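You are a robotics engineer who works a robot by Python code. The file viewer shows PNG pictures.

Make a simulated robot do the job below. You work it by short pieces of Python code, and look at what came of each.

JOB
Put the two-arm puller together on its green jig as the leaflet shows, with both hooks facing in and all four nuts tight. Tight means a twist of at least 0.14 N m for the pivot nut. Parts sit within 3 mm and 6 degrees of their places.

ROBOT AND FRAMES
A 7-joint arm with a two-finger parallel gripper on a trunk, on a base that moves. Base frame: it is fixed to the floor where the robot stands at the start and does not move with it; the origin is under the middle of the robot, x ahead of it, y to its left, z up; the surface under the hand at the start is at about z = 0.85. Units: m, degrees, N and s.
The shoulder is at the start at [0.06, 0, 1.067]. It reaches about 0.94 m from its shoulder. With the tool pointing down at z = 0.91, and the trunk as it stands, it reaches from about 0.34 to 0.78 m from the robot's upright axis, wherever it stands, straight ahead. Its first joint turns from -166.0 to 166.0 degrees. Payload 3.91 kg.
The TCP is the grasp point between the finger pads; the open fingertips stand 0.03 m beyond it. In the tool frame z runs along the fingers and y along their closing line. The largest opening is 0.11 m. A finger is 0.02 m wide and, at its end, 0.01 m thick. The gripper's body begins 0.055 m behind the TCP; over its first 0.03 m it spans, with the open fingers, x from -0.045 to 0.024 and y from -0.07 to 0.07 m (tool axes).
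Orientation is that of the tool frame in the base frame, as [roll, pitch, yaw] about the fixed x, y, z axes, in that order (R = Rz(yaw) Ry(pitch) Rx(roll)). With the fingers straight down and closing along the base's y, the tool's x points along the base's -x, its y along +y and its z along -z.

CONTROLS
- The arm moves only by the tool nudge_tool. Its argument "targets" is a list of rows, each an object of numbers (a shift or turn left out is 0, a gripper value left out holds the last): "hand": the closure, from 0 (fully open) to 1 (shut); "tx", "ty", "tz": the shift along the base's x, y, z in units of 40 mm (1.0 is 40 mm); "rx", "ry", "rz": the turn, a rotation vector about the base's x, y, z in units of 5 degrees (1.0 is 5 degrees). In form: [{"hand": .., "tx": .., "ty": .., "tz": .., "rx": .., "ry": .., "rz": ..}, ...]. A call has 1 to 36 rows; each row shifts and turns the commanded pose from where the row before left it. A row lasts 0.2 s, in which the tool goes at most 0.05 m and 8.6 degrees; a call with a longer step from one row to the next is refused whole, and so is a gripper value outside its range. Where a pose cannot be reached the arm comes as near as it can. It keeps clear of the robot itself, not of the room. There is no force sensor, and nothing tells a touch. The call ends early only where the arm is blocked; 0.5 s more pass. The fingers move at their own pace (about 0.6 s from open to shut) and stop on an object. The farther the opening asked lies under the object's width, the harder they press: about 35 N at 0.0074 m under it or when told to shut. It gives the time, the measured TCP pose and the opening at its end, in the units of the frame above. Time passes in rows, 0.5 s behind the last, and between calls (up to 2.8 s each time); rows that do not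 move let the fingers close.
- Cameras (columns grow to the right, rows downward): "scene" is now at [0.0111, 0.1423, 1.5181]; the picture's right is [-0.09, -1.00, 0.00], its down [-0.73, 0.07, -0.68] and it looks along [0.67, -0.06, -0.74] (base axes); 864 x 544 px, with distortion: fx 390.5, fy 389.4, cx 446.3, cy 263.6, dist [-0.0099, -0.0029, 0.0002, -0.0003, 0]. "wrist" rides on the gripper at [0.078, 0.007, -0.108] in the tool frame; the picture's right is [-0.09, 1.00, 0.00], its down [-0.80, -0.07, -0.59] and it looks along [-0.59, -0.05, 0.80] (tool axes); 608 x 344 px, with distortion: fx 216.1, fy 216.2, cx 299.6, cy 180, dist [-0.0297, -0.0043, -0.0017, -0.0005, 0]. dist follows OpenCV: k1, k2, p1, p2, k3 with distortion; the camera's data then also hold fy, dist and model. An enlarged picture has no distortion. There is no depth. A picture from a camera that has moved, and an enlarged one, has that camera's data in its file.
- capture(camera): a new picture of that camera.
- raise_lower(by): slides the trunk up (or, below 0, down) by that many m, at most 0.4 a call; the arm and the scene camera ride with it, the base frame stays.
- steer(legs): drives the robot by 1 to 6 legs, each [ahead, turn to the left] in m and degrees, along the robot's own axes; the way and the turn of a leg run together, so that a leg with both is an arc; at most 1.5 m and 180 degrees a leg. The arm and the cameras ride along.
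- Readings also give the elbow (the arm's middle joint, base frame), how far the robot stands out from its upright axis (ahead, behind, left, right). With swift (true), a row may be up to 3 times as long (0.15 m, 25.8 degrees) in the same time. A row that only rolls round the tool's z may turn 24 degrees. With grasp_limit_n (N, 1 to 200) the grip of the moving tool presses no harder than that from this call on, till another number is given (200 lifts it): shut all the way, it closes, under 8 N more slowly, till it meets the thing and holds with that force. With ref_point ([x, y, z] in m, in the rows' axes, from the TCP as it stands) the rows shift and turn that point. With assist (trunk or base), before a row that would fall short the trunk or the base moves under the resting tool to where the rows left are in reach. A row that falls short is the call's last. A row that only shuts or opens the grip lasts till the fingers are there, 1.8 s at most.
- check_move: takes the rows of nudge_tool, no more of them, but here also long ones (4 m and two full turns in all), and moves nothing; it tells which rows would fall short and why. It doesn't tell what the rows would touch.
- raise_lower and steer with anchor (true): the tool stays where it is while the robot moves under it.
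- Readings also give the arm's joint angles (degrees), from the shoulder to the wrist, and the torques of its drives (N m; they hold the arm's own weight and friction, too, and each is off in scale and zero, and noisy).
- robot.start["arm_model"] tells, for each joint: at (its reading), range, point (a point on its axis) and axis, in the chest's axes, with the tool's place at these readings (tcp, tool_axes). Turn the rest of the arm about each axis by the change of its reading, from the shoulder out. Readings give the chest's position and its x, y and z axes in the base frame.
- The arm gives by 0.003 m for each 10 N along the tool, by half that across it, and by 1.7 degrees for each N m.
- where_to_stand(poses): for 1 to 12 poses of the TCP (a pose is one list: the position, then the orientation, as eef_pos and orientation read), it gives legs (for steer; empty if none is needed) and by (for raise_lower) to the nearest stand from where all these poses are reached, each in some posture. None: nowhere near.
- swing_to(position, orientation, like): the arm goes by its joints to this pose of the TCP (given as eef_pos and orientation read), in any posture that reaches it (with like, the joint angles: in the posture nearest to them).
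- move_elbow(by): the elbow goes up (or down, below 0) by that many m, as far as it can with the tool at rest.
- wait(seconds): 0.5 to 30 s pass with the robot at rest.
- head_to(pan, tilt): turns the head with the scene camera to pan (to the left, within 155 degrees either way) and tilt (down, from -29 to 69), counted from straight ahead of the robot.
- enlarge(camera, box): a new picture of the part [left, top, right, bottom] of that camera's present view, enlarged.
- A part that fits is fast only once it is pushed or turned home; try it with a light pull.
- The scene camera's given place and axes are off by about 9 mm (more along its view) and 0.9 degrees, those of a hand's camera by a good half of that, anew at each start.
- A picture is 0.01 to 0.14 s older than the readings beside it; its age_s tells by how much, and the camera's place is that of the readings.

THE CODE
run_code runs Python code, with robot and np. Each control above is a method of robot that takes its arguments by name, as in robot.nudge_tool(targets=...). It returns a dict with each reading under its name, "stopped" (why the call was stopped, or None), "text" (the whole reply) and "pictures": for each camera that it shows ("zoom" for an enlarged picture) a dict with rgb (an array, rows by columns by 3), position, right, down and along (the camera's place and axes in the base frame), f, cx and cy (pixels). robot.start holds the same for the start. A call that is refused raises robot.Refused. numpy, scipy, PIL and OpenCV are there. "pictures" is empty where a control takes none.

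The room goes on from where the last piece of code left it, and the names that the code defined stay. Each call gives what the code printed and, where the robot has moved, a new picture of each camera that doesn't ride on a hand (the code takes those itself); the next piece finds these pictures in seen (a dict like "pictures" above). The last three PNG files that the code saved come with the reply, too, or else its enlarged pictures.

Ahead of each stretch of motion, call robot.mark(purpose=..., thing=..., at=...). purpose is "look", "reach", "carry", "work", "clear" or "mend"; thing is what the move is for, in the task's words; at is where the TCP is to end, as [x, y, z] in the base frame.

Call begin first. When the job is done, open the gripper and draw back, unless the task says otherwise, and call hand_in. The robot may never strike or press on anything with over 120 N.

Request:
begin()

```text
The code runs in /workdir/runs/start0.
t: 0.0
eef_pos: [0.429, -0.2057, 1.1916]
orientation: [-179.9, 0.0, -179.9]
width: 0.11
joint angles: [26.8, 5.2, -2.7, 98.4, 0.2, 76.5, -29.6]
joint torques: [-0.48, -14.37, -2.0, -8.56, 0.11, -0.23, 0.12]
elbow: [0.1224, -0.0349, 1.4416]
trunk travel left (down, up): [-0.512, 0.098]
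robot x, y, heading: [-0.001, -0.0013, 0.2]
stands out: [0.48, 0.25, 0.258, 0.276]
chest position: [0.0004, -0.0006, 1.0673]
chest axes: [[1.0, 0.0, 0.0], [0.0, 1.0, 0.0], [0.0, 0.0, 1.0]]
head pan, tilt: [-5.1, 47.5]
at 0 s; pictures: scene
```

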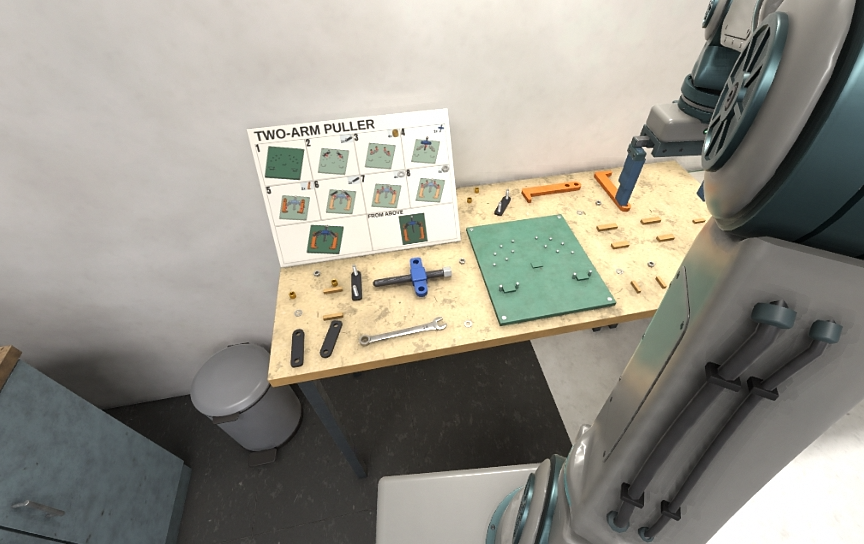

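```python
print(robot.start.keys())
print(robot.start['arm_model'])
print({k:v for k,v in robot.start['pictures']['scene'].items() if k!='rgb'})
from PIL import Image
def save(p,name,scale=1):
    im=Image.fromarray(p['rgb'] if isinstance(p,dict) else p)
    if scale!=1: im=im.resize((int(im.width*scale),int(im.height*scale)),Image.LANCZOS)
    im.save(name)
r=robot.enlarge(camera='scene',box=[240,100,470,275])
print(r['text'])
print(r['pictures']['zoom']['rgb'].shape)
save(r['pictures']['zoom'],'leaf.png')
```

```text
dict_keys(['stopped', 'text', 't', 'eef_pos', 'orientation', 'width', 'joint angles', 'joint torques', 'elbow', 'trunk travel left (down, up)', 'robot x, y, heading', 'stands out', 'chest position', 'chest axes', 'head pan, tilt', 'pictures', 'arm_model'])
{'at': [26.83, 5.18, -2.68, 98.35, 0.25, 76.48, -29.56], 'range': [[-164.0, 164.0], [-84.0, 118.0], [-147.0, 147.0], [2.0, 147.0], [-164.0, 164.0], [-115.0, 115.0], [-172.0, 172.0]], 'point': [[0.06, 0.0, -0.1599], [0.06, 0.0, 0.0001], [0.0691, -0.0047, 0.1136], [0.1233, -0.034, 0.3751], [0.2258, -0.092, 0.3857], [0.4271, -0.2061, 0.33], [0.4271, -0.2061, 0.26]], 'axis': [[0.0, 0.0, -1.0], [0.4513, 0.8924, 0.0], [0.0805, -0.0407, 0.9959], [0.4924, 0.8704, -0.0042], [0.8458, -0.4796, -0.2339], [0.4932, 0.8699, 0.0], [-0.0001, 0.0, -1.0]], 'slides': [False, False, False, False, False, False, False], 'tcp': [0.4271, -0.2061, 0.125], 'tool_axes': [[-1.0, -0.0001, 0.0001], [-0.0001, 1.0, 0.0], [-0.0001, 0.0, -1.0]]}
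{'position': array([0.0111, 0.1423, 1.5181]), 'right': array([-0.0889, -0.996 ,  0.    ]), 'down': array([-0.7341,  0.0655, -0.6758]), 'along': array([ 0.6732, -0.0601, -0.7371]), 'f': 390.5, 'cx': 446.3, 'cy': 263.6, 'fy': 389.4, 'dist': array([-0.0099, -0.0029,  0.0002, -0.0003,  0.    ]), 'model': 'radial', 'age_s': 0.029}
3.09 times; it has an f, cx and cy of its own
(544, 864, 3)
at 0 s; pictures: leaf.png
```

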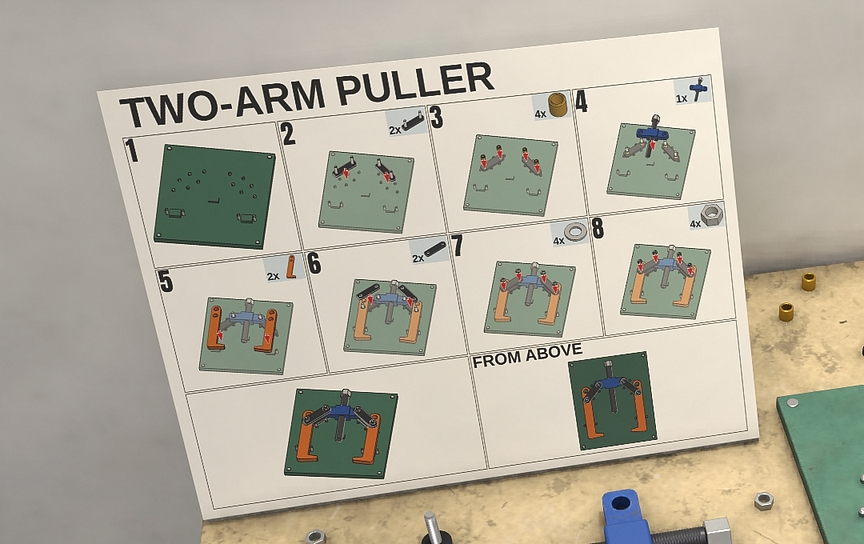

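```python
def zoom(box,name=None,cam='scene'):
    r=robot.enlarge(camera=cam,box=box)
    p=r['pictures']['zoom']
    if name: save(p,name)
    return p
zoom([255,130,365,195],'a.png')
zoom([350,120,460,185],'b.png')
zoom([260,170,370,235],'c.png')
```

```text
at 0 s; pictures: a.png, b.png, c.png
```

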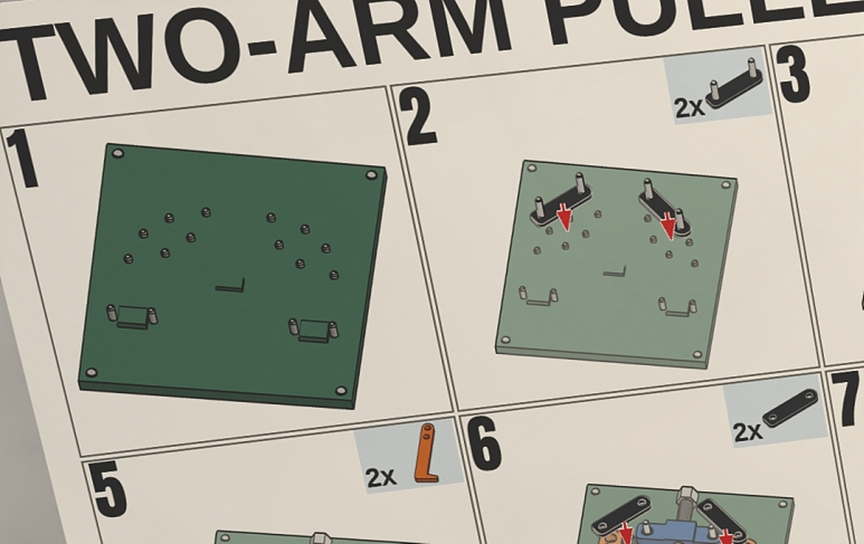

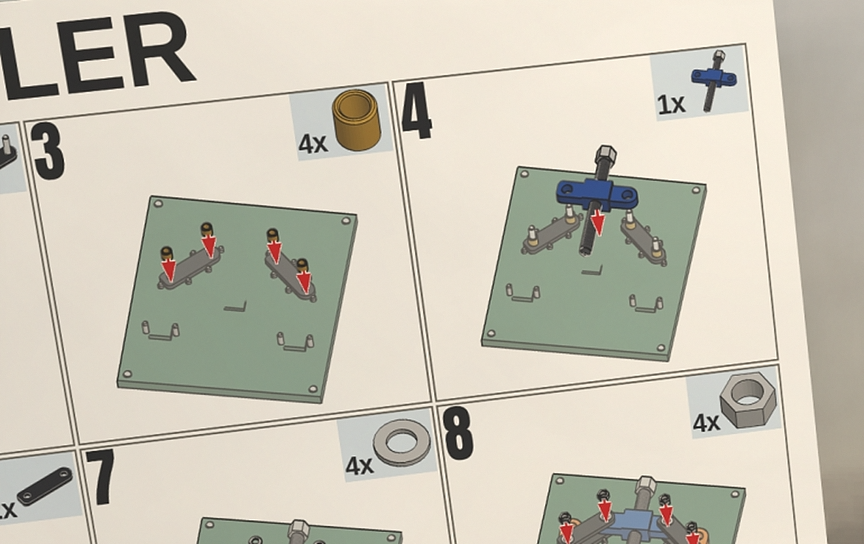

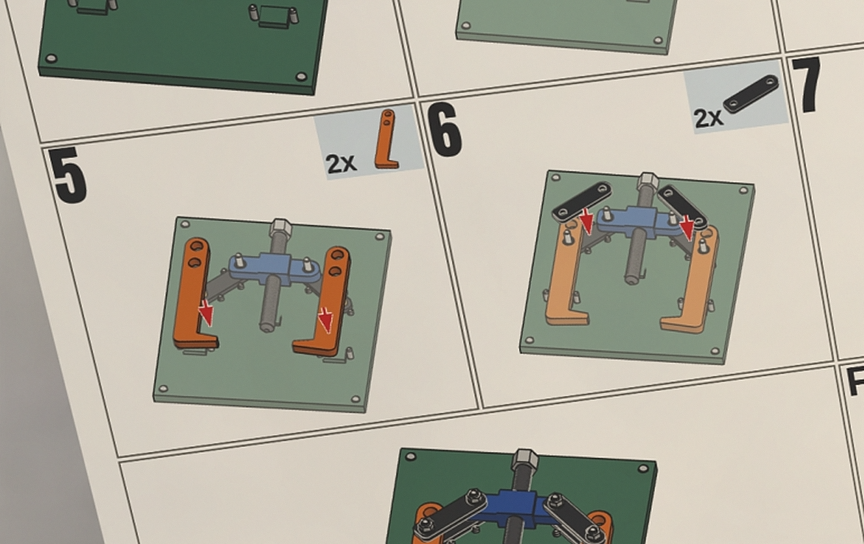

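```python
zoom([355,160,465,225],'a.png')
zoom([285,210,365,262],'b.png')
zoom([375,203,455,255],'c.png')
```

```text
at 0 s; pictures: a.png, b.png, c.png
```

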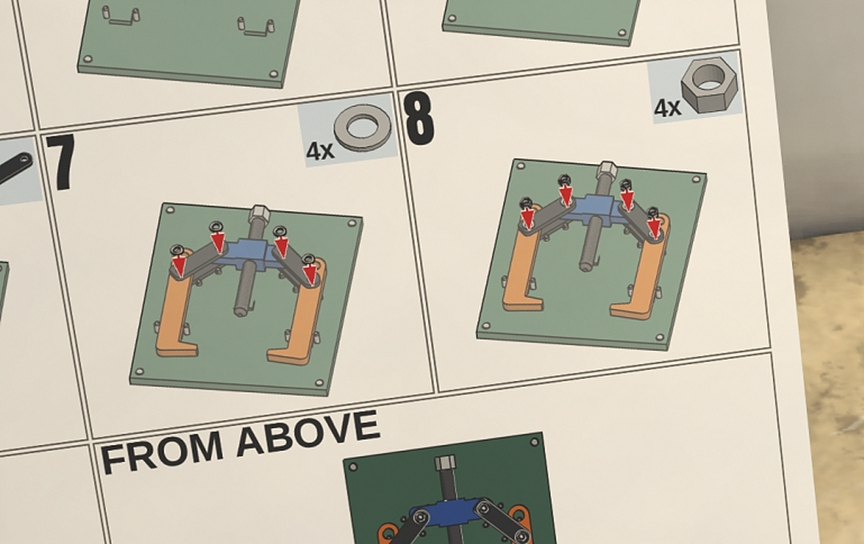

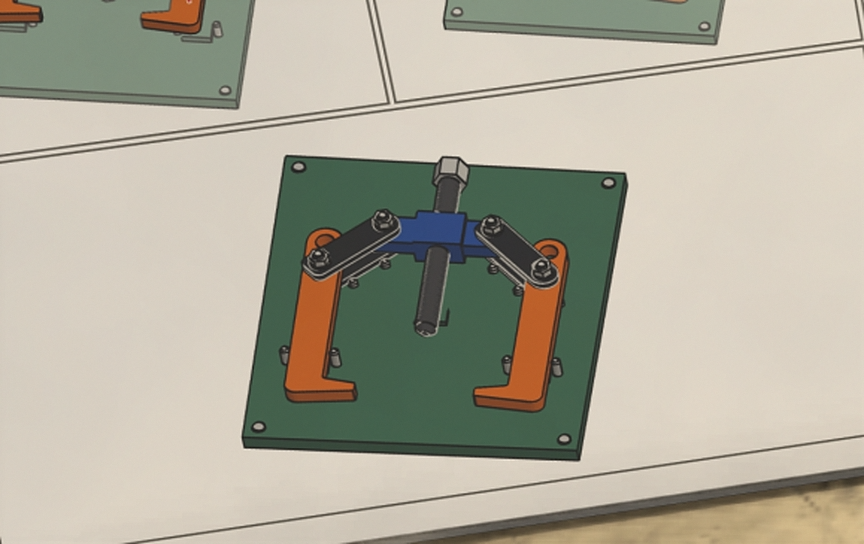

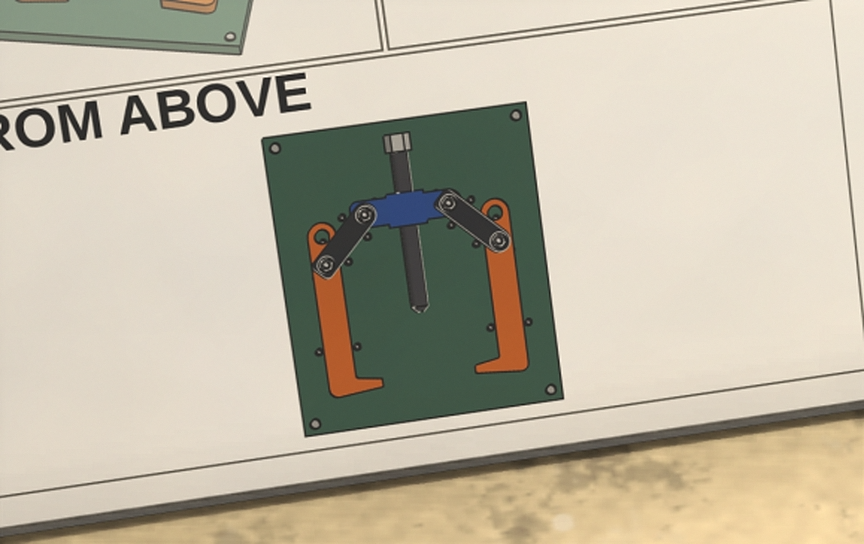

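```python
zoom([270,245,480,380],'a.png')
zoom([455,200,640,335],'b.png')
zoom([450,155,720,310],'c.png')
```

```text
at 0 s; pictures: a.png, b.png, c.png
```

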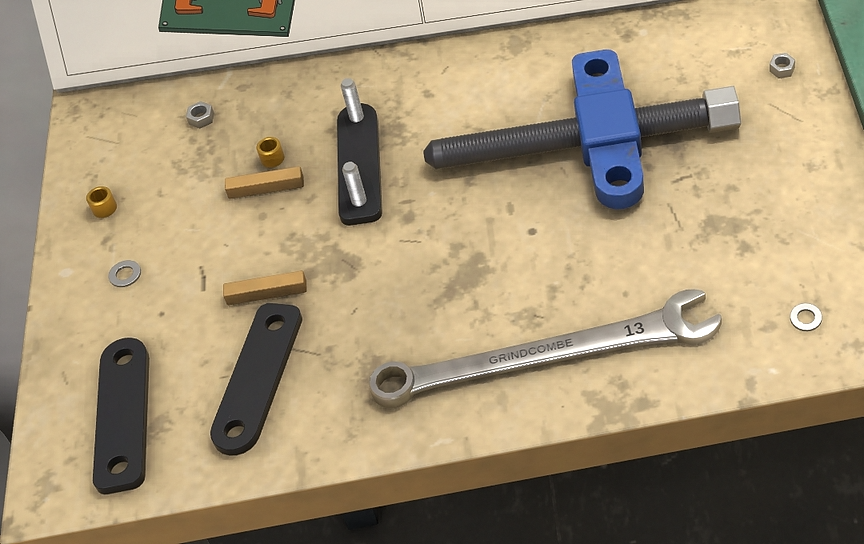

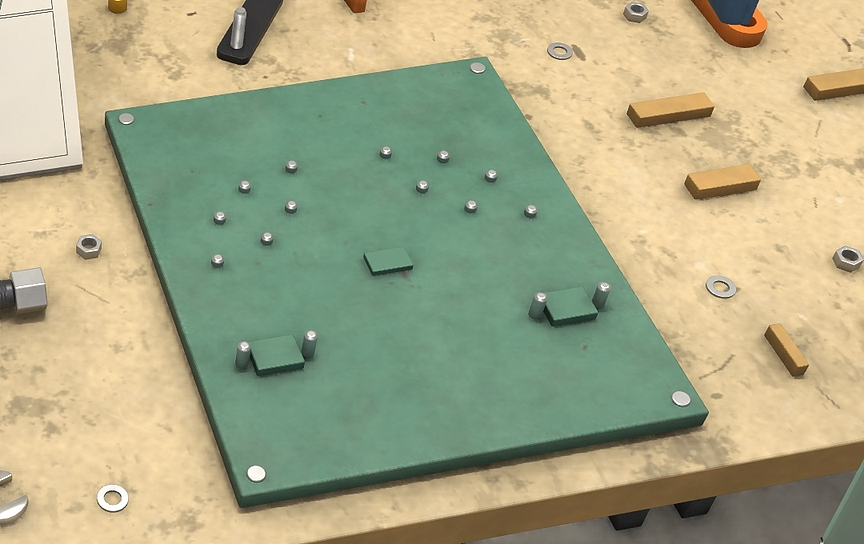

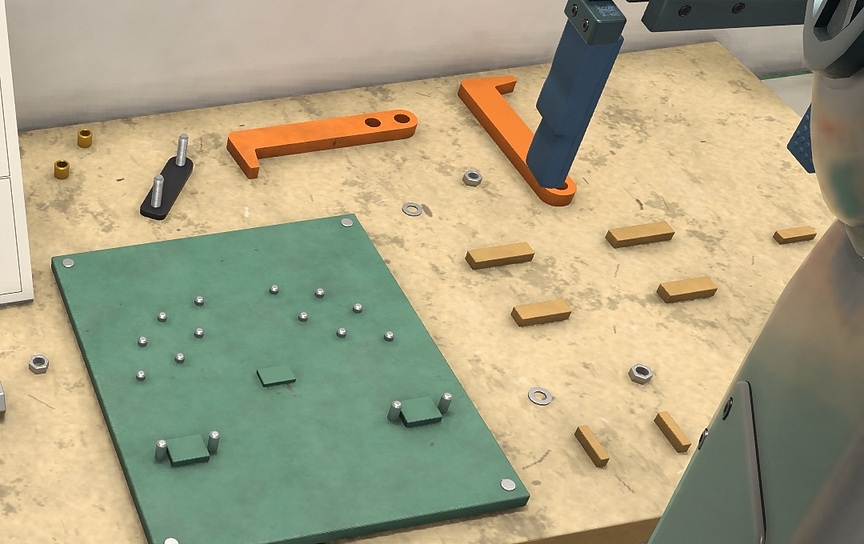

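```python
r=robot.capture(camera='wrist')
print(r['text'])
w0=r['pictures']['wrist']
print({k:v for k,v in w0.items() if k!='rgb'})
save(w0,'a.png',2)
zoom([280,300,360,375],'b.png')
zoom([305,255,385,310],'c.png')
import os; print(os.listdir('.'))
```

```text
taken
{'position': array([ 0.3482, -0.1985,  1.2999]), 'right': array([8.92e-02, 9.96e-01, 2.00e-04]), 'down': array([ 0.8015, -0.0719,  0.5937]), 'along': array([ 0.5914, -0.0528, -0.8047]), 'f': 216.1, 'cx': 299.6, 'cy': 180.0, 'fy': 216.2, 'dist': array([-0.0297, -0.0043, -0.0017, -0.0005,  0.    ]), 'model': 'radial', 'age_s': 0.037}
['now.json', '.link', 'leaf.png', '.new', 'a.png', '.mark', 'c.png', '.shown', 'printed.txt', 'pics', 'b.png']
at 0 s; pictures: a.png, b.png, c.png
```

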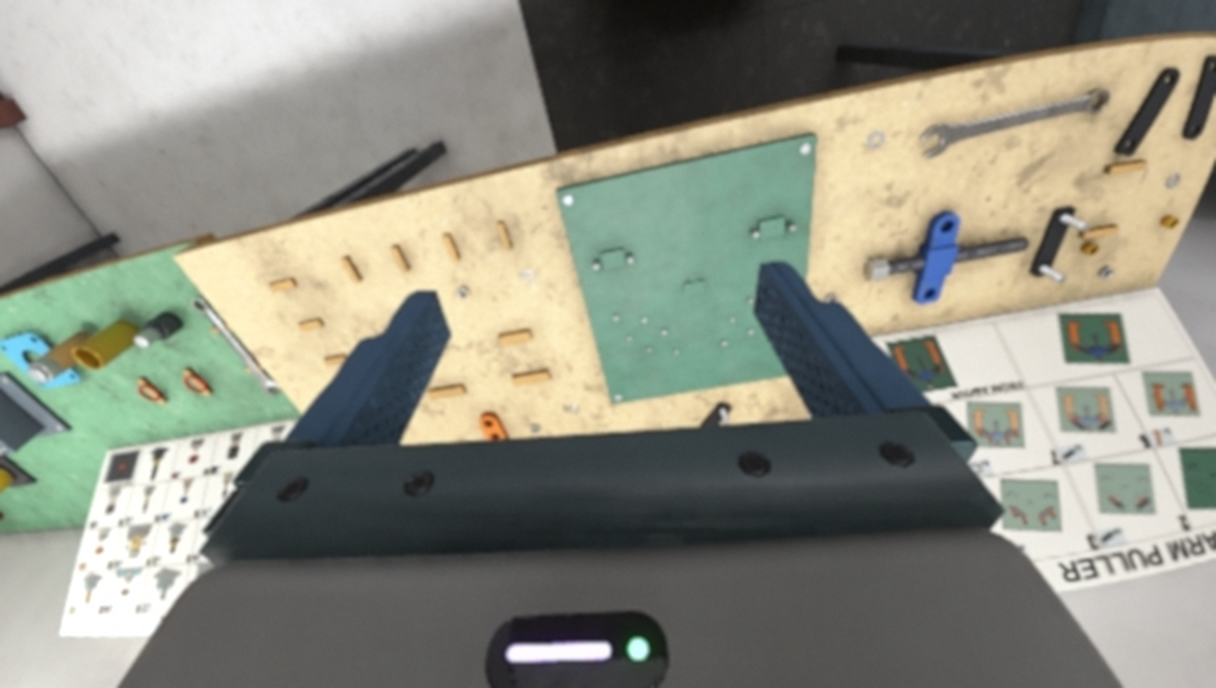

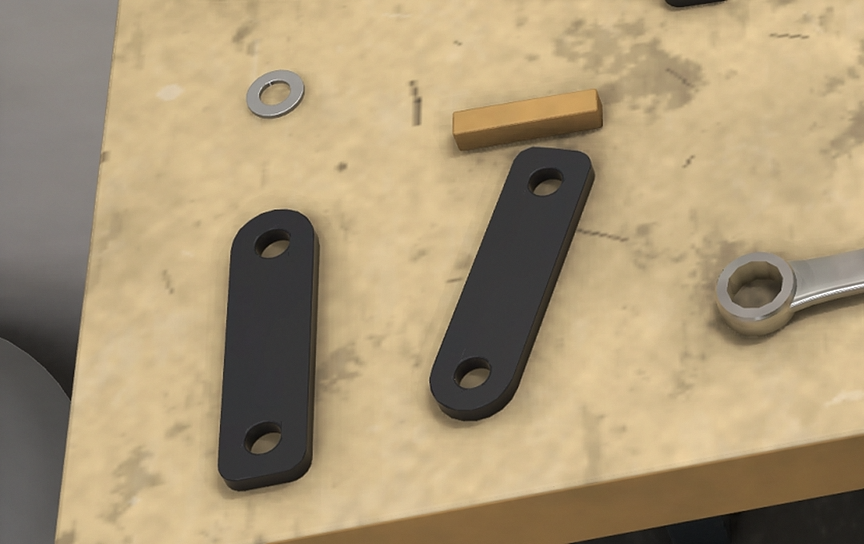

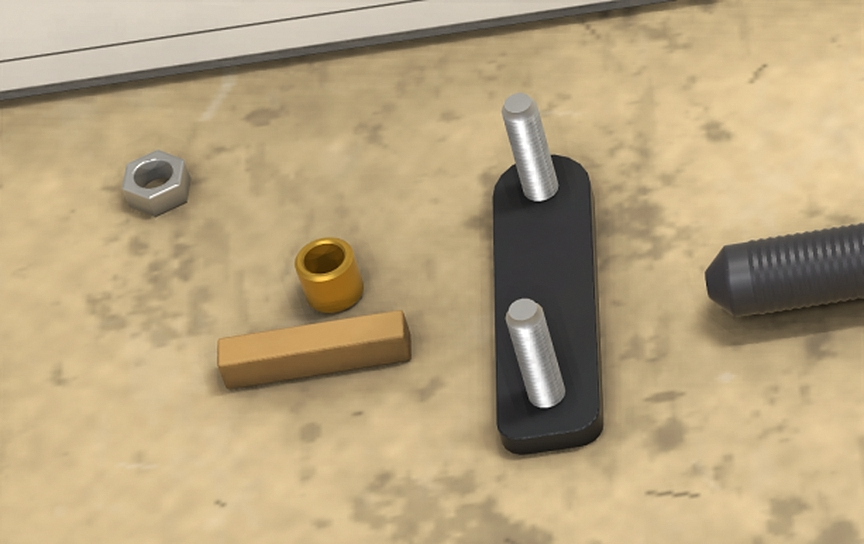

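```python
zoom([393,212,433,237],'a.png')
zoom([303,222,347,250],'b.png')
zoom([316,137,360,165],'c.png')
```

```text
at 0 s; pictures: a.png, b.png, c.png
```

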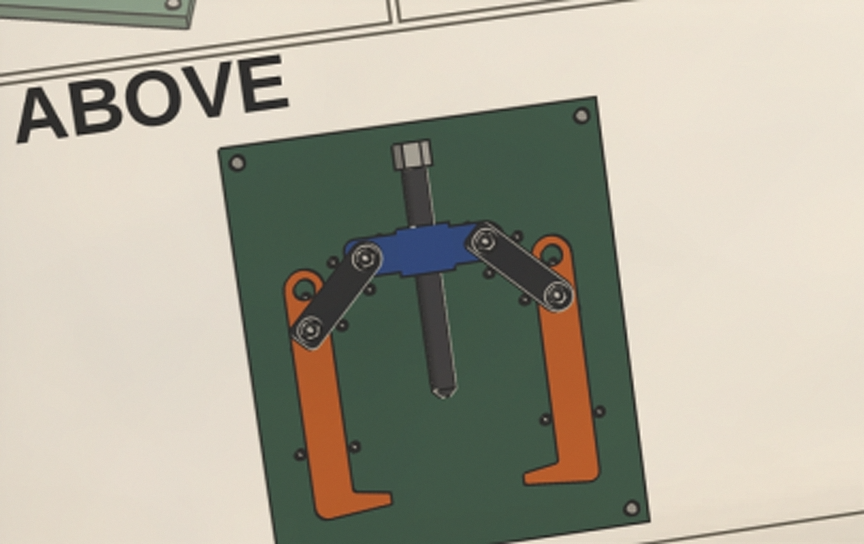

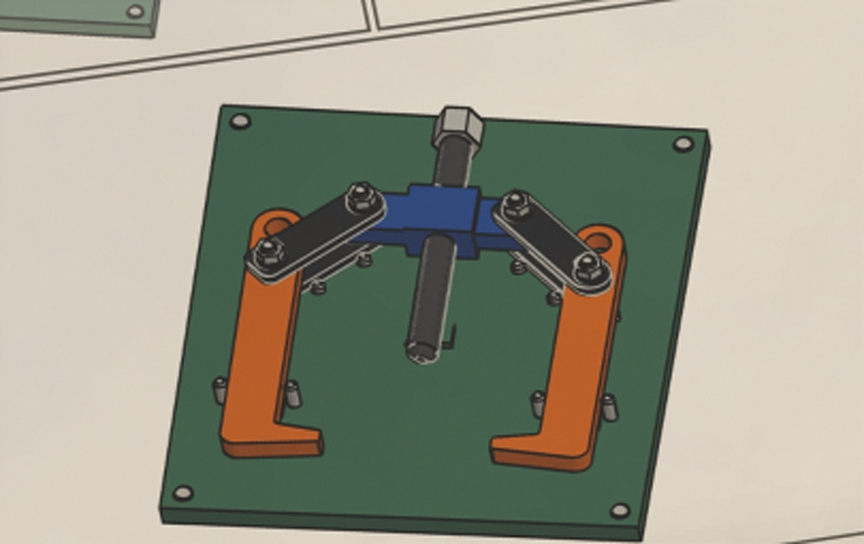

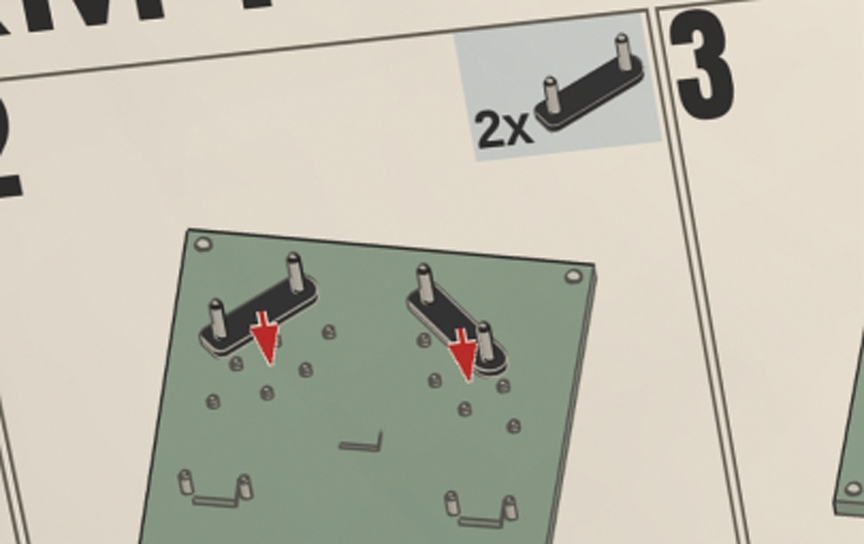

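```python
import cv2, pickle, time
from scipy.spatial.transform import Rotation as Rot
from scipy.optimize import least_squares
np.set_printoptions(precision=4,suppress=True,linewidth=160)
s0=robot.start['pictures']['scene']
def camR(p): 
    M=np.array([p['right'],p['down'],p['along']]).T
    U,_,Vt=np.linalg.svd(M); return U@Vt
def Kof(p): return np.array([[p['f'],0,p['cx']],[0,p.get('fy',p['f']),p['cy']],[0,0,1.]])
def Dof(p): return np.array(p.get('dist',np.zeros(5)),float)
def ray(p,uv):
    x=cv2.undistortPoints(np.array(uv,float).reshape(-1,1,2),Kof(p),Dof(p)).reshape(-1,2)
    d=np.c_[x,np.ones(len(x))]@camR(p).T
    return d/np.linalg.norm(d,axis=1,keepdims=True)
def onz(p,uv,z):
    d=ray(p,uv); o=np.array(p['position'])
    return (o+d*((z-o[2])/d[:,2])[:,None]).squeeze()
def proj(p,X):
    X=np.array(X,float).reshape(-1,3); Xc=(X-p['position'])@camR(p)
    uv,_=cv2.projectPoints(Xc,np.zeros(3),np.zeros(3),Kof(p),Dof(p)); return uv.reshape(-1,2).squeeze()
z=zoom([455,200,640,335])
print({k:v for k,v in z.items() if k!='rgb'})
pts={'jigFL':(469,226),'jigFR':(560,214),'jigNL':(501,321),'jigNR':(615,301),'slink1':(356,284),'slink2':(503,205),'bush1':(292,296),'bush2':(334,284),'bush3':(470,201),'bush4':(476,191),
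'cross':(419,278),'hookA':(552,190),'hookB':(612,190),'plink1':(297,348),'plink2':(331,339),'w1':(298,313),'w2':(468,323),'w3':(583,213),'w4':(619,271),'n1':(317,274),'n2':(462,262),'n3':(599,203),'n4':(651,265),'leafL':(280,266),'leafR':(459,240),'tabNL':(269,381),'tabFR':(675,161)}
for k,v in pts.items(): print(k,onz(s0,v,0.852))
print(open('now.json').read()[:1500]); print(os.listdir('pics'))
```

```text
{'position': array([0.0111, 0.1423, 1.5181]), 'right': array([-0.0889, -0.996 ,  0.    ]), 'down': array([-0.7341,  0.0655, -0.6758]), 'along': array([ 0.6732, -0.0601, -0.7371]), 'f': 1564.4, 'cx': 25.2, 'cy': 256.2, 'age_s': 0.029}
jigFL [0.7437 0.019  0.852 ]
jigFR [ 0.7693 -0.225   0.852 ]
jigNL [ 0.4509 -0.009   0.852 ]
jigNR [ 0.4795 -0.2606  0.852 ]
slink1 [0.5761 0.2921 0.852 ]
slink2 [ 0.8193 -0.0828  0.852 ]
bush1 [0.5545 0.4273 0.852 ]
bush2 [0.5804 0.3406 0.852 ]
bush3 [0.8441 0.0033 0.852 ]
bush4 [ 0.8869 -0.0192  0.852 ]
cross [0.5812 0.1528 0.852 ]
hookA [ 0.8728 -0.2322  0.852 ]
hookB [ 0.8583 -0.4006  0.852 ]
plink1 [0.424  0.3952 0.852 ]
plink2 [0.4386 0.3318 0.852 ]
w1 [0.5079 0.407  0.852 ]
w2 [0.4521 0.0587 0.852 ]
w3 [ 0.768  -0.2866  0.852 ]
w4 [ 0.5616 -0.3022  0.852 ]
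n1 [0.6136 0.382  0.852 ]
n2 [0.6213 0.0512 0.852 ]
n3 [ 0.805  -0.3435  0.852 ]
n4 [ 0.573  -0.3836  0.852 ]
leafL [0.6461 0.4704 0.852 ]
leafR [0.6951 0.05   0.852 ]
tabNL [0.359  0.4346 0.852 ]
tabFR [ 0.9843 -0.6502  0.852 ]
{"scene": "pics/001_scene"}
['011_zoom.png', '001_scene.png', '007_zoom.json', '004_zoom.png', '013_zoom.json', '008_zoom.png', '000_scene.png', '003_zoom.json', '017_zoom.json', '005_zoom.png', '015_zoom.json', '002_zoom.json', '000_wrist.json', '018_zoom.png', '000_scene.json', '011_zoom.json', '007_zoom.png', '010_zoom.json', '014_zoom.json', '008_zoom.json', '009_zoom.png', '014_zoom.png', '000_wrist.png', '016_zoom.json', '016_zoom.png', '012_wrist.json', '012_wrist.png', '018_zoom.json', '006_zoom.json', '006_zoom.png', '004_zoom.json', '010_zoom.png', '013_zoom.png', '003_zoom.png', '017_zoom.png', '009_zoom.json', '002_zoom.png', '005_zoom.json', '015_zoom.png', '001_scene.json']
at 0 s; pictures: 018_zoom.png
```

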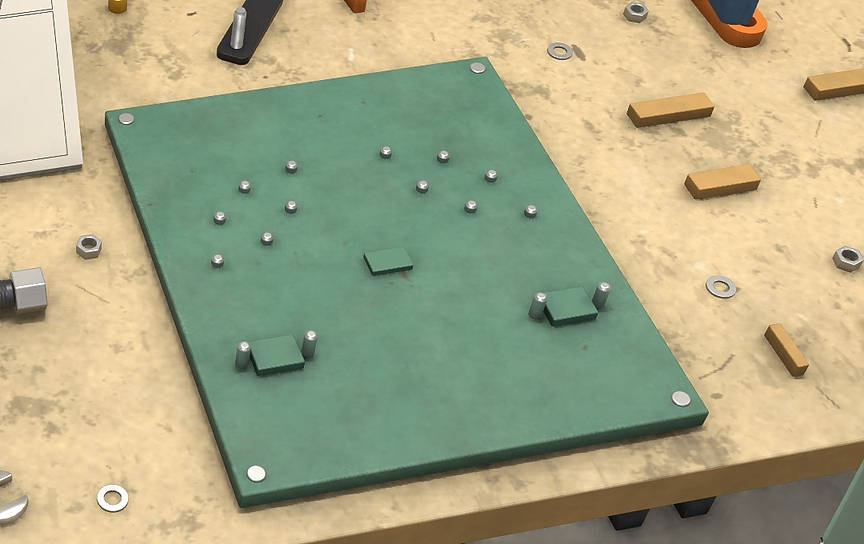

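```python
t=time.time()
z=zoom([100,100,201,157],cam='wrist'); print(time.time()-t, z['rgb'].shape,{k:v for k,v in z.items() if k!='rgb'})
t=time.time()
z=zoom([300,250,444,340]); print(time.time()-t, z['rgb'].shape,{k:v for k,v in z.items() if k!='rgb'})
print('wall foot',onz(s0,[(108,407),(188,396)],0))
print('table back',onz(s0,[(460,186),(560,174),(675,161)],0.85))
print('table front',onz(s0,[(269,381),(450,344),(655,313)],0.85))
zoom([330,40,470,130],'a.png',cam='wrist')
zoom([590,0,790,230],'b.png')
zoom([440,160,584,250],'c.png')
```

```text
0.8169283866882324 (346, 608, 3) {'position': array([ 0.3482, -0.1985,  1.2999]), 'right': array([0.0892, 0.996 , 0.0002]), 'down': array([ 0.8015, -0.0719,  0.5937]), 'along': array([ 0.5914, -0.0528, -0.8047]), 'f': 1223.1, 'cx': 1168.9, 'cy': 470.9, 'age_s': 0.037}
1.1971604824066162 (544, 864, 3) {'position': array([0.0111, 0.1423, 1.5181]), 'right': array([-0.0889, -0.996 ,  0.    ]), 'down': array([-0.7341,  0.0655, -0.6758]), 'along': array([ 0.6732, -0.0601, -0.7371]), 'f': 2339.6, 'cx': 877.8, 'cy': 83.0, 'age_s': 0.029}
wall foot [[0.745  1.4265 0.    ]
 [0.7658 1.1222 0.    ]]
table back [[ 0.9167  0.0224  0.85  ]
 [ 0.9495 -0.2781  0.85  ]
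 [ 0.9873 -0.6526  0.85  ]]
table front [[ 0.3601  0.4355  0.85  ]
 [ 0.4079  0.0996  0.85  ]
 [ 0.443  -0.3334  0.85  ]]
at 0 s; pictures: a.png, b.png, c.png
```

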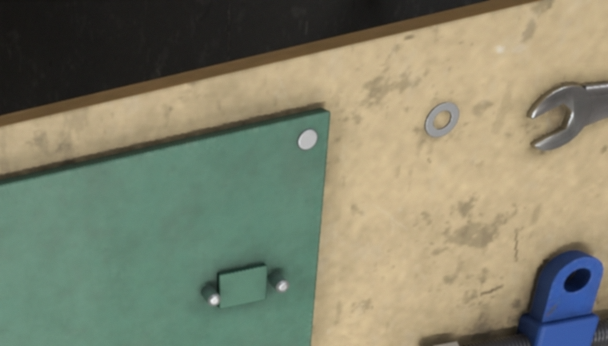

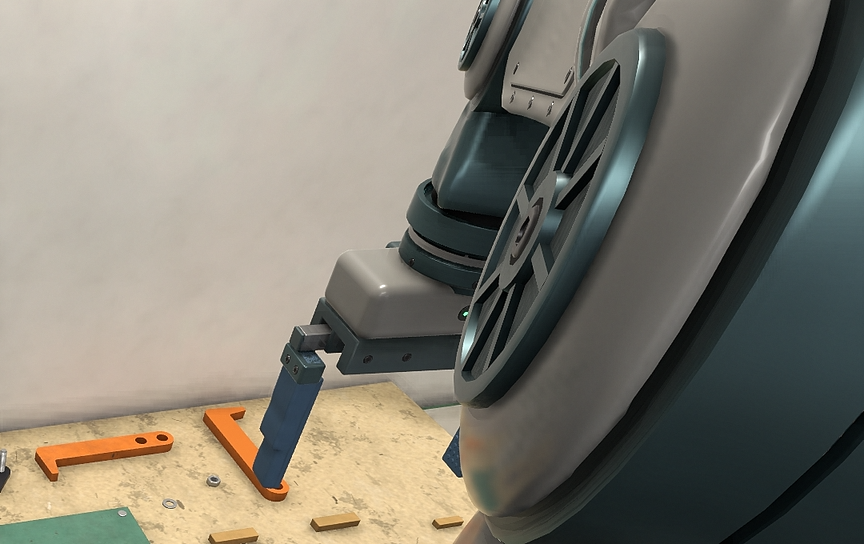

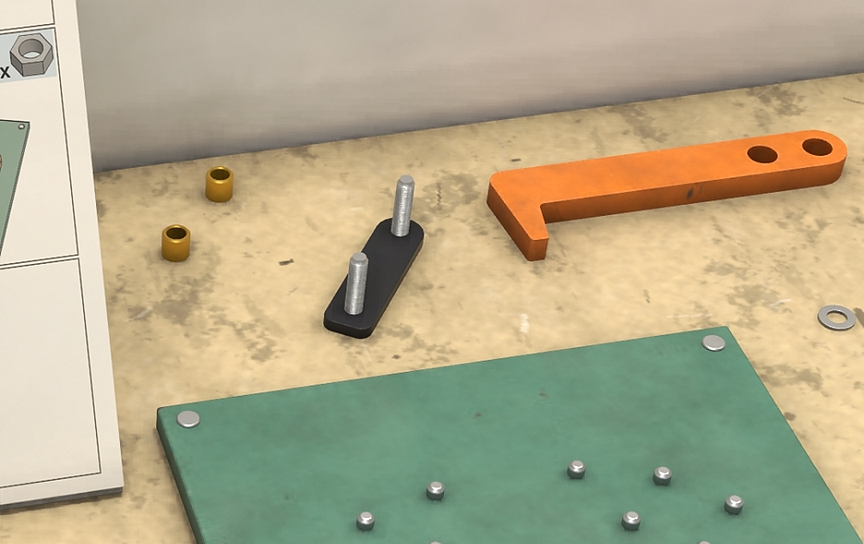

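```python
SZ={'scene':(864,544),'wrist':(608,344)}
VIEWS={}
def mosaic(cam,box,s=6,name=None):
    W,H=SZ[cam]
    base=robot.capture(camera=cam); b=base['pictures'][cam]
    l,t,r,bt=box
    tw,th=W/s*0.94,H/s*0.94
    nx=max(1,int(np.ceil((r-l-tw)/(tw*0.93)-1e-6))+1); ny=max(1,int(np.ceil((bt-t-th)/(th*0.93)-1e-6))+1)
    xs=np.linspace(l,r-tw,nx) if nx>1 else [np.clip((l+r-tw)/2,0,W-tw)]
    ys=np.linspace(t,bt-th,ny) if ny>1 else [np.clip((t+bt-th)/2,0,H-th)]
    tiles=[]
    for y in ys:
        for x in xs:
            tiles.append(robot.enlarge(camera=cam,box=[float(x),float(y),float(min(W,x+tw)),float(min(H,y+th))])['pictures']['zoom'])
    F=b['f']*s
    ext=np.array([[(0-p['cx'])/p['f'],(0-p['cy'])/p['f'],(p['rgb'].shape[1]-1-p['cx'])/p['f'],(p['rgb'].shape[0]-1-p['cy'])/p['f']] for p in tiles])
    x0,y0,x1,y1=ext[:,0].min(),ext[:,1].min(),ext[:,2].max(),ext[:,3].max()
    MW,MH=int((x1-x0)*F)+1,int((y1-y0)*F)+1; cx,cy=-x0*F,-y0*F
    acc=np.zeros((MH,MW,3),np.float32); wt=np.zeros((MH,MW),np.float32)
    for p in tiles:
        k=F/p['f']; A=np.array([[k,0,cx-k*p['cx']],[0,k,cy-k*p['cy']]])
        h,w=p['rgb'].shape[:2]
        m=np.minimum.outer(np.minimum(np.arange(h),np.arange(h)[::-1]),np.minimum(np.arange(w),np.arange(w)[::-1])).astype(np.float32)
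        m=np.clip(m-1,0,30)
        mm=cv2.warpAffine(m,A,(MW,MH))
        acc+=cv2.warpAffine(p['rgb'].astype(np.float32),A,(MW,MH),flags=cv2.INTER_CUBIC,borderMode=cv2.BORDER_REPLICATE)*mm[...,None]; wt+=mm
    rgb=np.clip(acc/np.maximum(wt,1e-6)[...,None],0,255).astype(np.uint8)
    out=dict(rgb=rgb,f=F,cx=cx,cy=cy,position=np.array(b['position']),right=b['right'],down=b['down'],along=b['along'],cam=cam,base=b,valid=wt>0,rd=dict(LAST))
    if name:
        VIEWS[name]=out; pickle.dump(out,open(f'v_{name}.pkl','wb'))
    return out
LAST={k:v for k,v in robot.start.items() if k not in('pictures','arm_model','text')}
t=time.time()
m=mosaic('scene',[240,100,720,390],5,'s0'); print(m['rgb'].shape,time.time()-t)
m=mosaic('wrist',[60,10,608,300],4,'w0'); print(m['rgb'].shape,time.time()-t)
save(VIEWS['s0'],'a.png',0.6); save(VIEWS['w0'],'b.png',0.6)
```

```text
(1465, 2420, 3) 14.229043960571289
(1415, 2565, 3) 28.539664030075073
at 0 s; pictures: a.png, b.png
```

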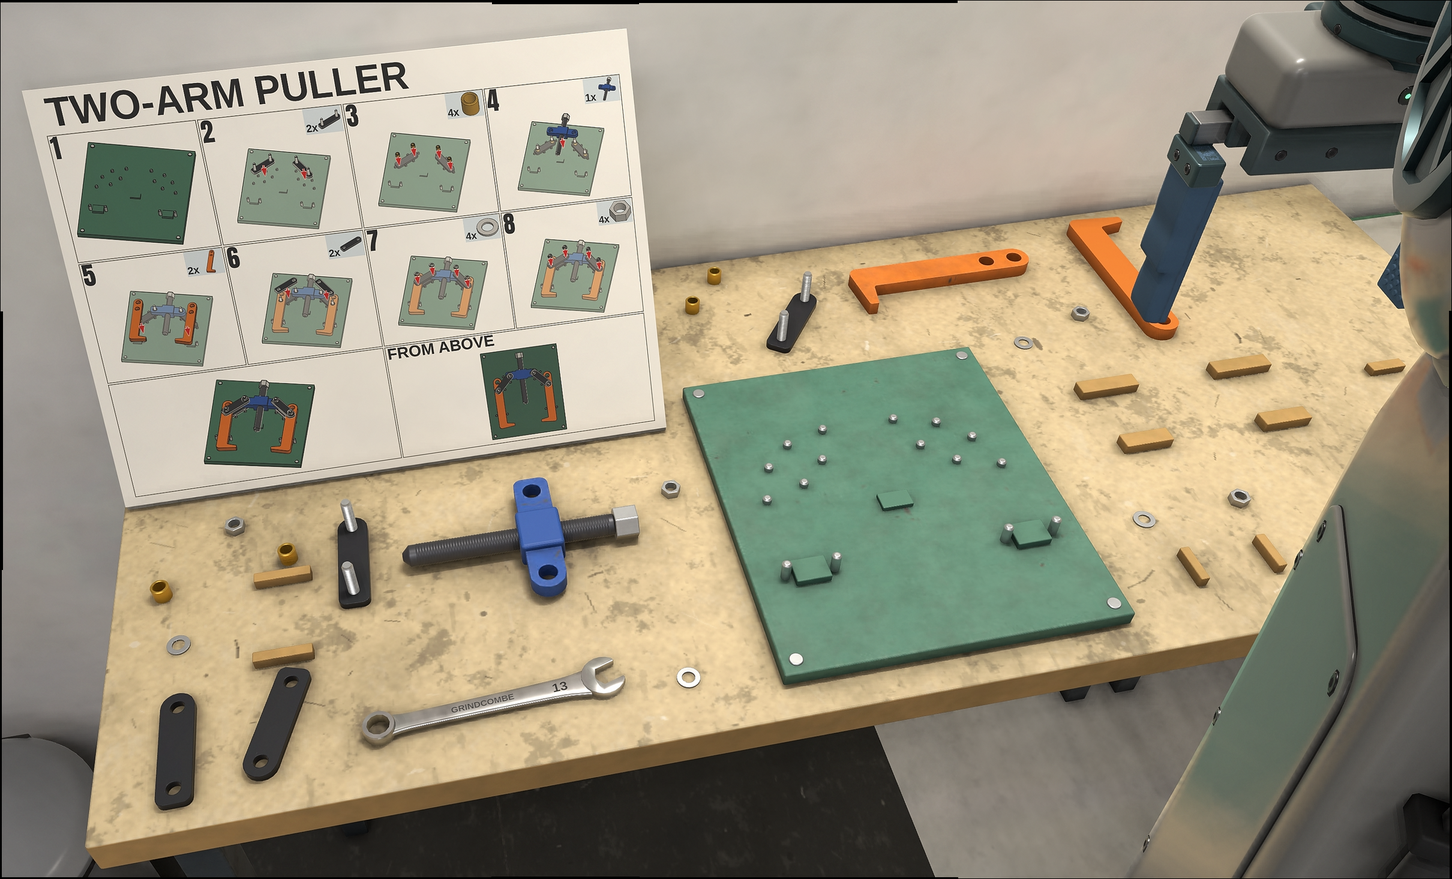

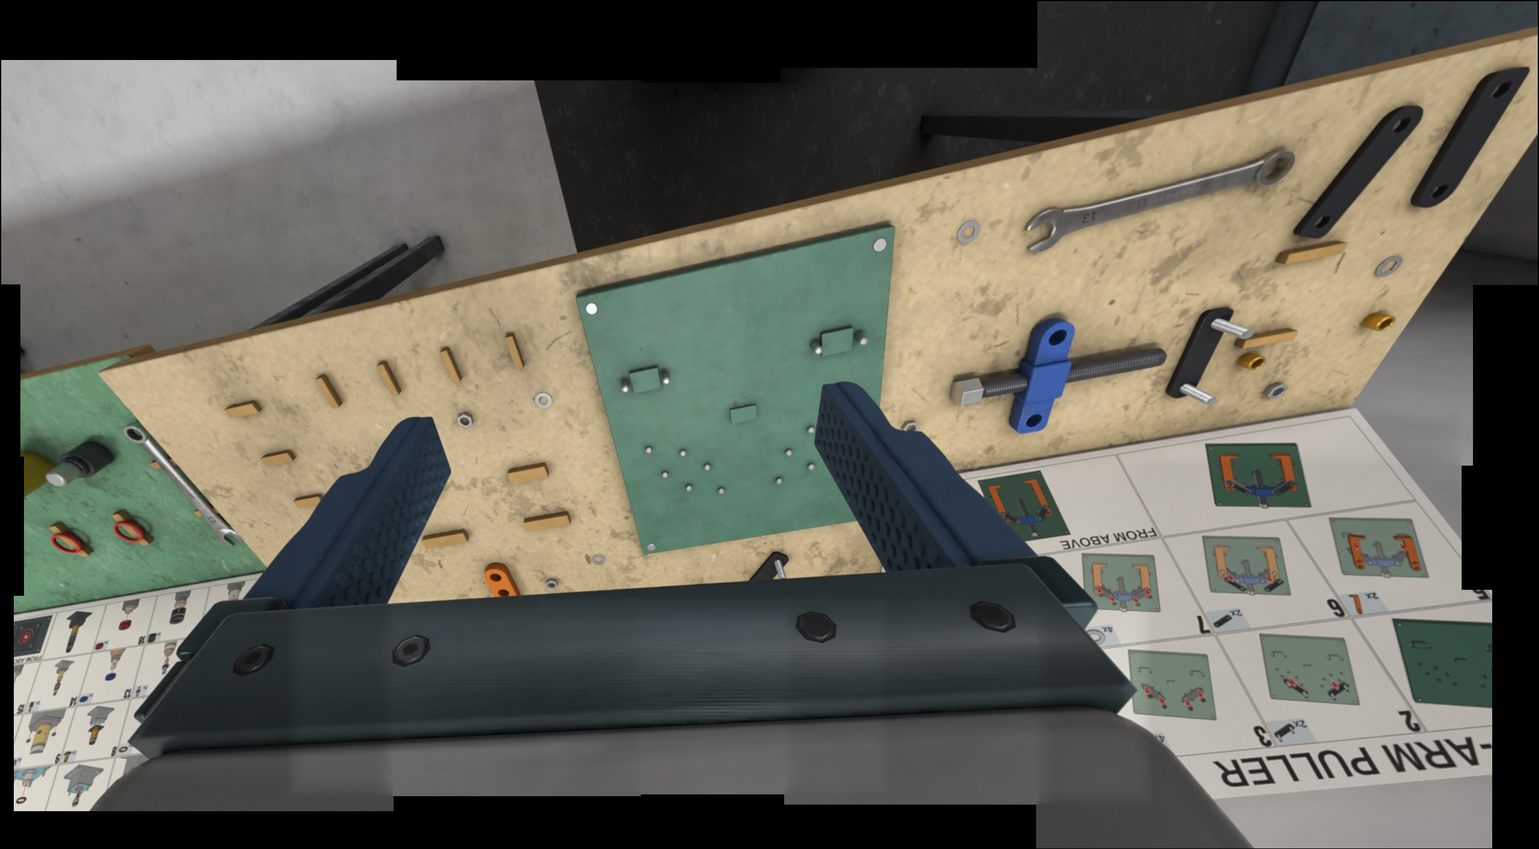

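```python
ZT=0.85
def pose(v): return (v['R'],v['p']) if 'R' in v else (camR(v),np.array(v['position']))
def P(v,X,Rp=None):
    R,p=Rp if Rp is not None else pose(v)
    Xc=(np.array(X,float).reshape(-1,3)-p)@R
    return (Xc[:,:2]/Xc[:,2:]*v['f']+[v['cx'],v['cy']]).squeeze()
def RAY(v,uv,Rp=None):
    R,p=Rp if Rp is not None else pose(v)
    x=(np.array(uv,float).reshape(-1,2)-[v['cx'],v['cy']])/v['f']
    d=np.c_[x,np.ones(len(x))]@R.T
    return p,d/np.linalg.norm(d,axis=1,keepdims=True)
def ONZ(v,uv,z,Rp=None):
    o,d=RAY(v,uv,Rp); return (o+d*((z-o[2])/d[:,2])[:,None]).squeeze()
def TRI(obs):
    A=np.zeros((3,3));b=np.zeros(3);rs=[]
    for v,uv in obs:
        o,d=RAY(v,uv); d=d[0]; M=np.eye(3)-np.outer(d,d); A+=M;b+=M@o; rs.append((o,M))
    X=np.linalg.solve(A,b); return X,np.array([np.linalg.norm(M@(X-o)) for o,M in rs])*1000
# top-down picture: rows run along -x, columns along -y
def rect(v,z,x0,x1,y0,y1,res,ret_mask=False):
    R,p=pose(v); K=np.array([[v['f'],0,v['cx']],[0,v['f'],v['cy']],[0,0,1]])
    G=np.array([[0,-res,x1-p[0]],[-res,0,y1-p[1]],[0,0,z-p[2]]])
    Hm=K@R.T@G; sz=(int(round((y1-y0)/res)),int(round((x1-x0)/res)))
    src=v['rgb']
    c=np.array([(x0+x1)/2,(y0+y1)/2,z]); k=res/(np.linalg.norm(c-p)/v['f'])
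    if k>1.6: src=cv2.GaussianBlur(src,(0,0),min(k*0.35,4))
    im=cv2.warpPerspective(src,Hm,sz,flags=cv2.INTER_CUBIC|cv2.WARP_INVERSE_MAP)
    if not ret_mask: return im
    m=cv2.warpPerspective(v.get('valid',np.ones(src.shape[:2],bool)).astype(np.uint8),Hm,sz,flags=cv2.INTER_NEAREST|cv2.WARP_INVERSE_MAP)
    cc,rr=np.meshgrid(np.arange(sz[0]),np.arange(sz[1])); m[(Hm[2,0]*cc+Hm[2,1]*rr+Hm[2,2])<=0]=0
    return im,m>0
B=(0.33,1.0,-0.7,0.5); RES=0.0005
a=rect(VIEWS['s0'],ZT,*B,RES); b=rect(VIEWS['w0'],ZT,*B,RES)
save(np.vstack([a,b]),'a.png',0.55)
hs=cv2.cvtColor(a,cv2.COLOR_RGB2HSV); hw=cv2.cvtColor(b,cv2.COLOR_RGB2HSV)
for h in (hs,hw): print(np.percentile(h[900:1050,500:900].reshape(-1,3),[1,10,50,90,99],axis=0))
```

```text
[[ 18.  73.  82.]
 [ 19.  78. 184.]
 [ 19.  80. 221.]
 [ 20.  83. 235.]
 [112. 140. 244.]]
[[ 18.  67.  51.]
 [ 19.  73. 157.]
 [ 20.  75. 196.]
 [ 20.  79. 208.]
 [112. 167. 215.]]
at 0 s; pictures: a.png
```

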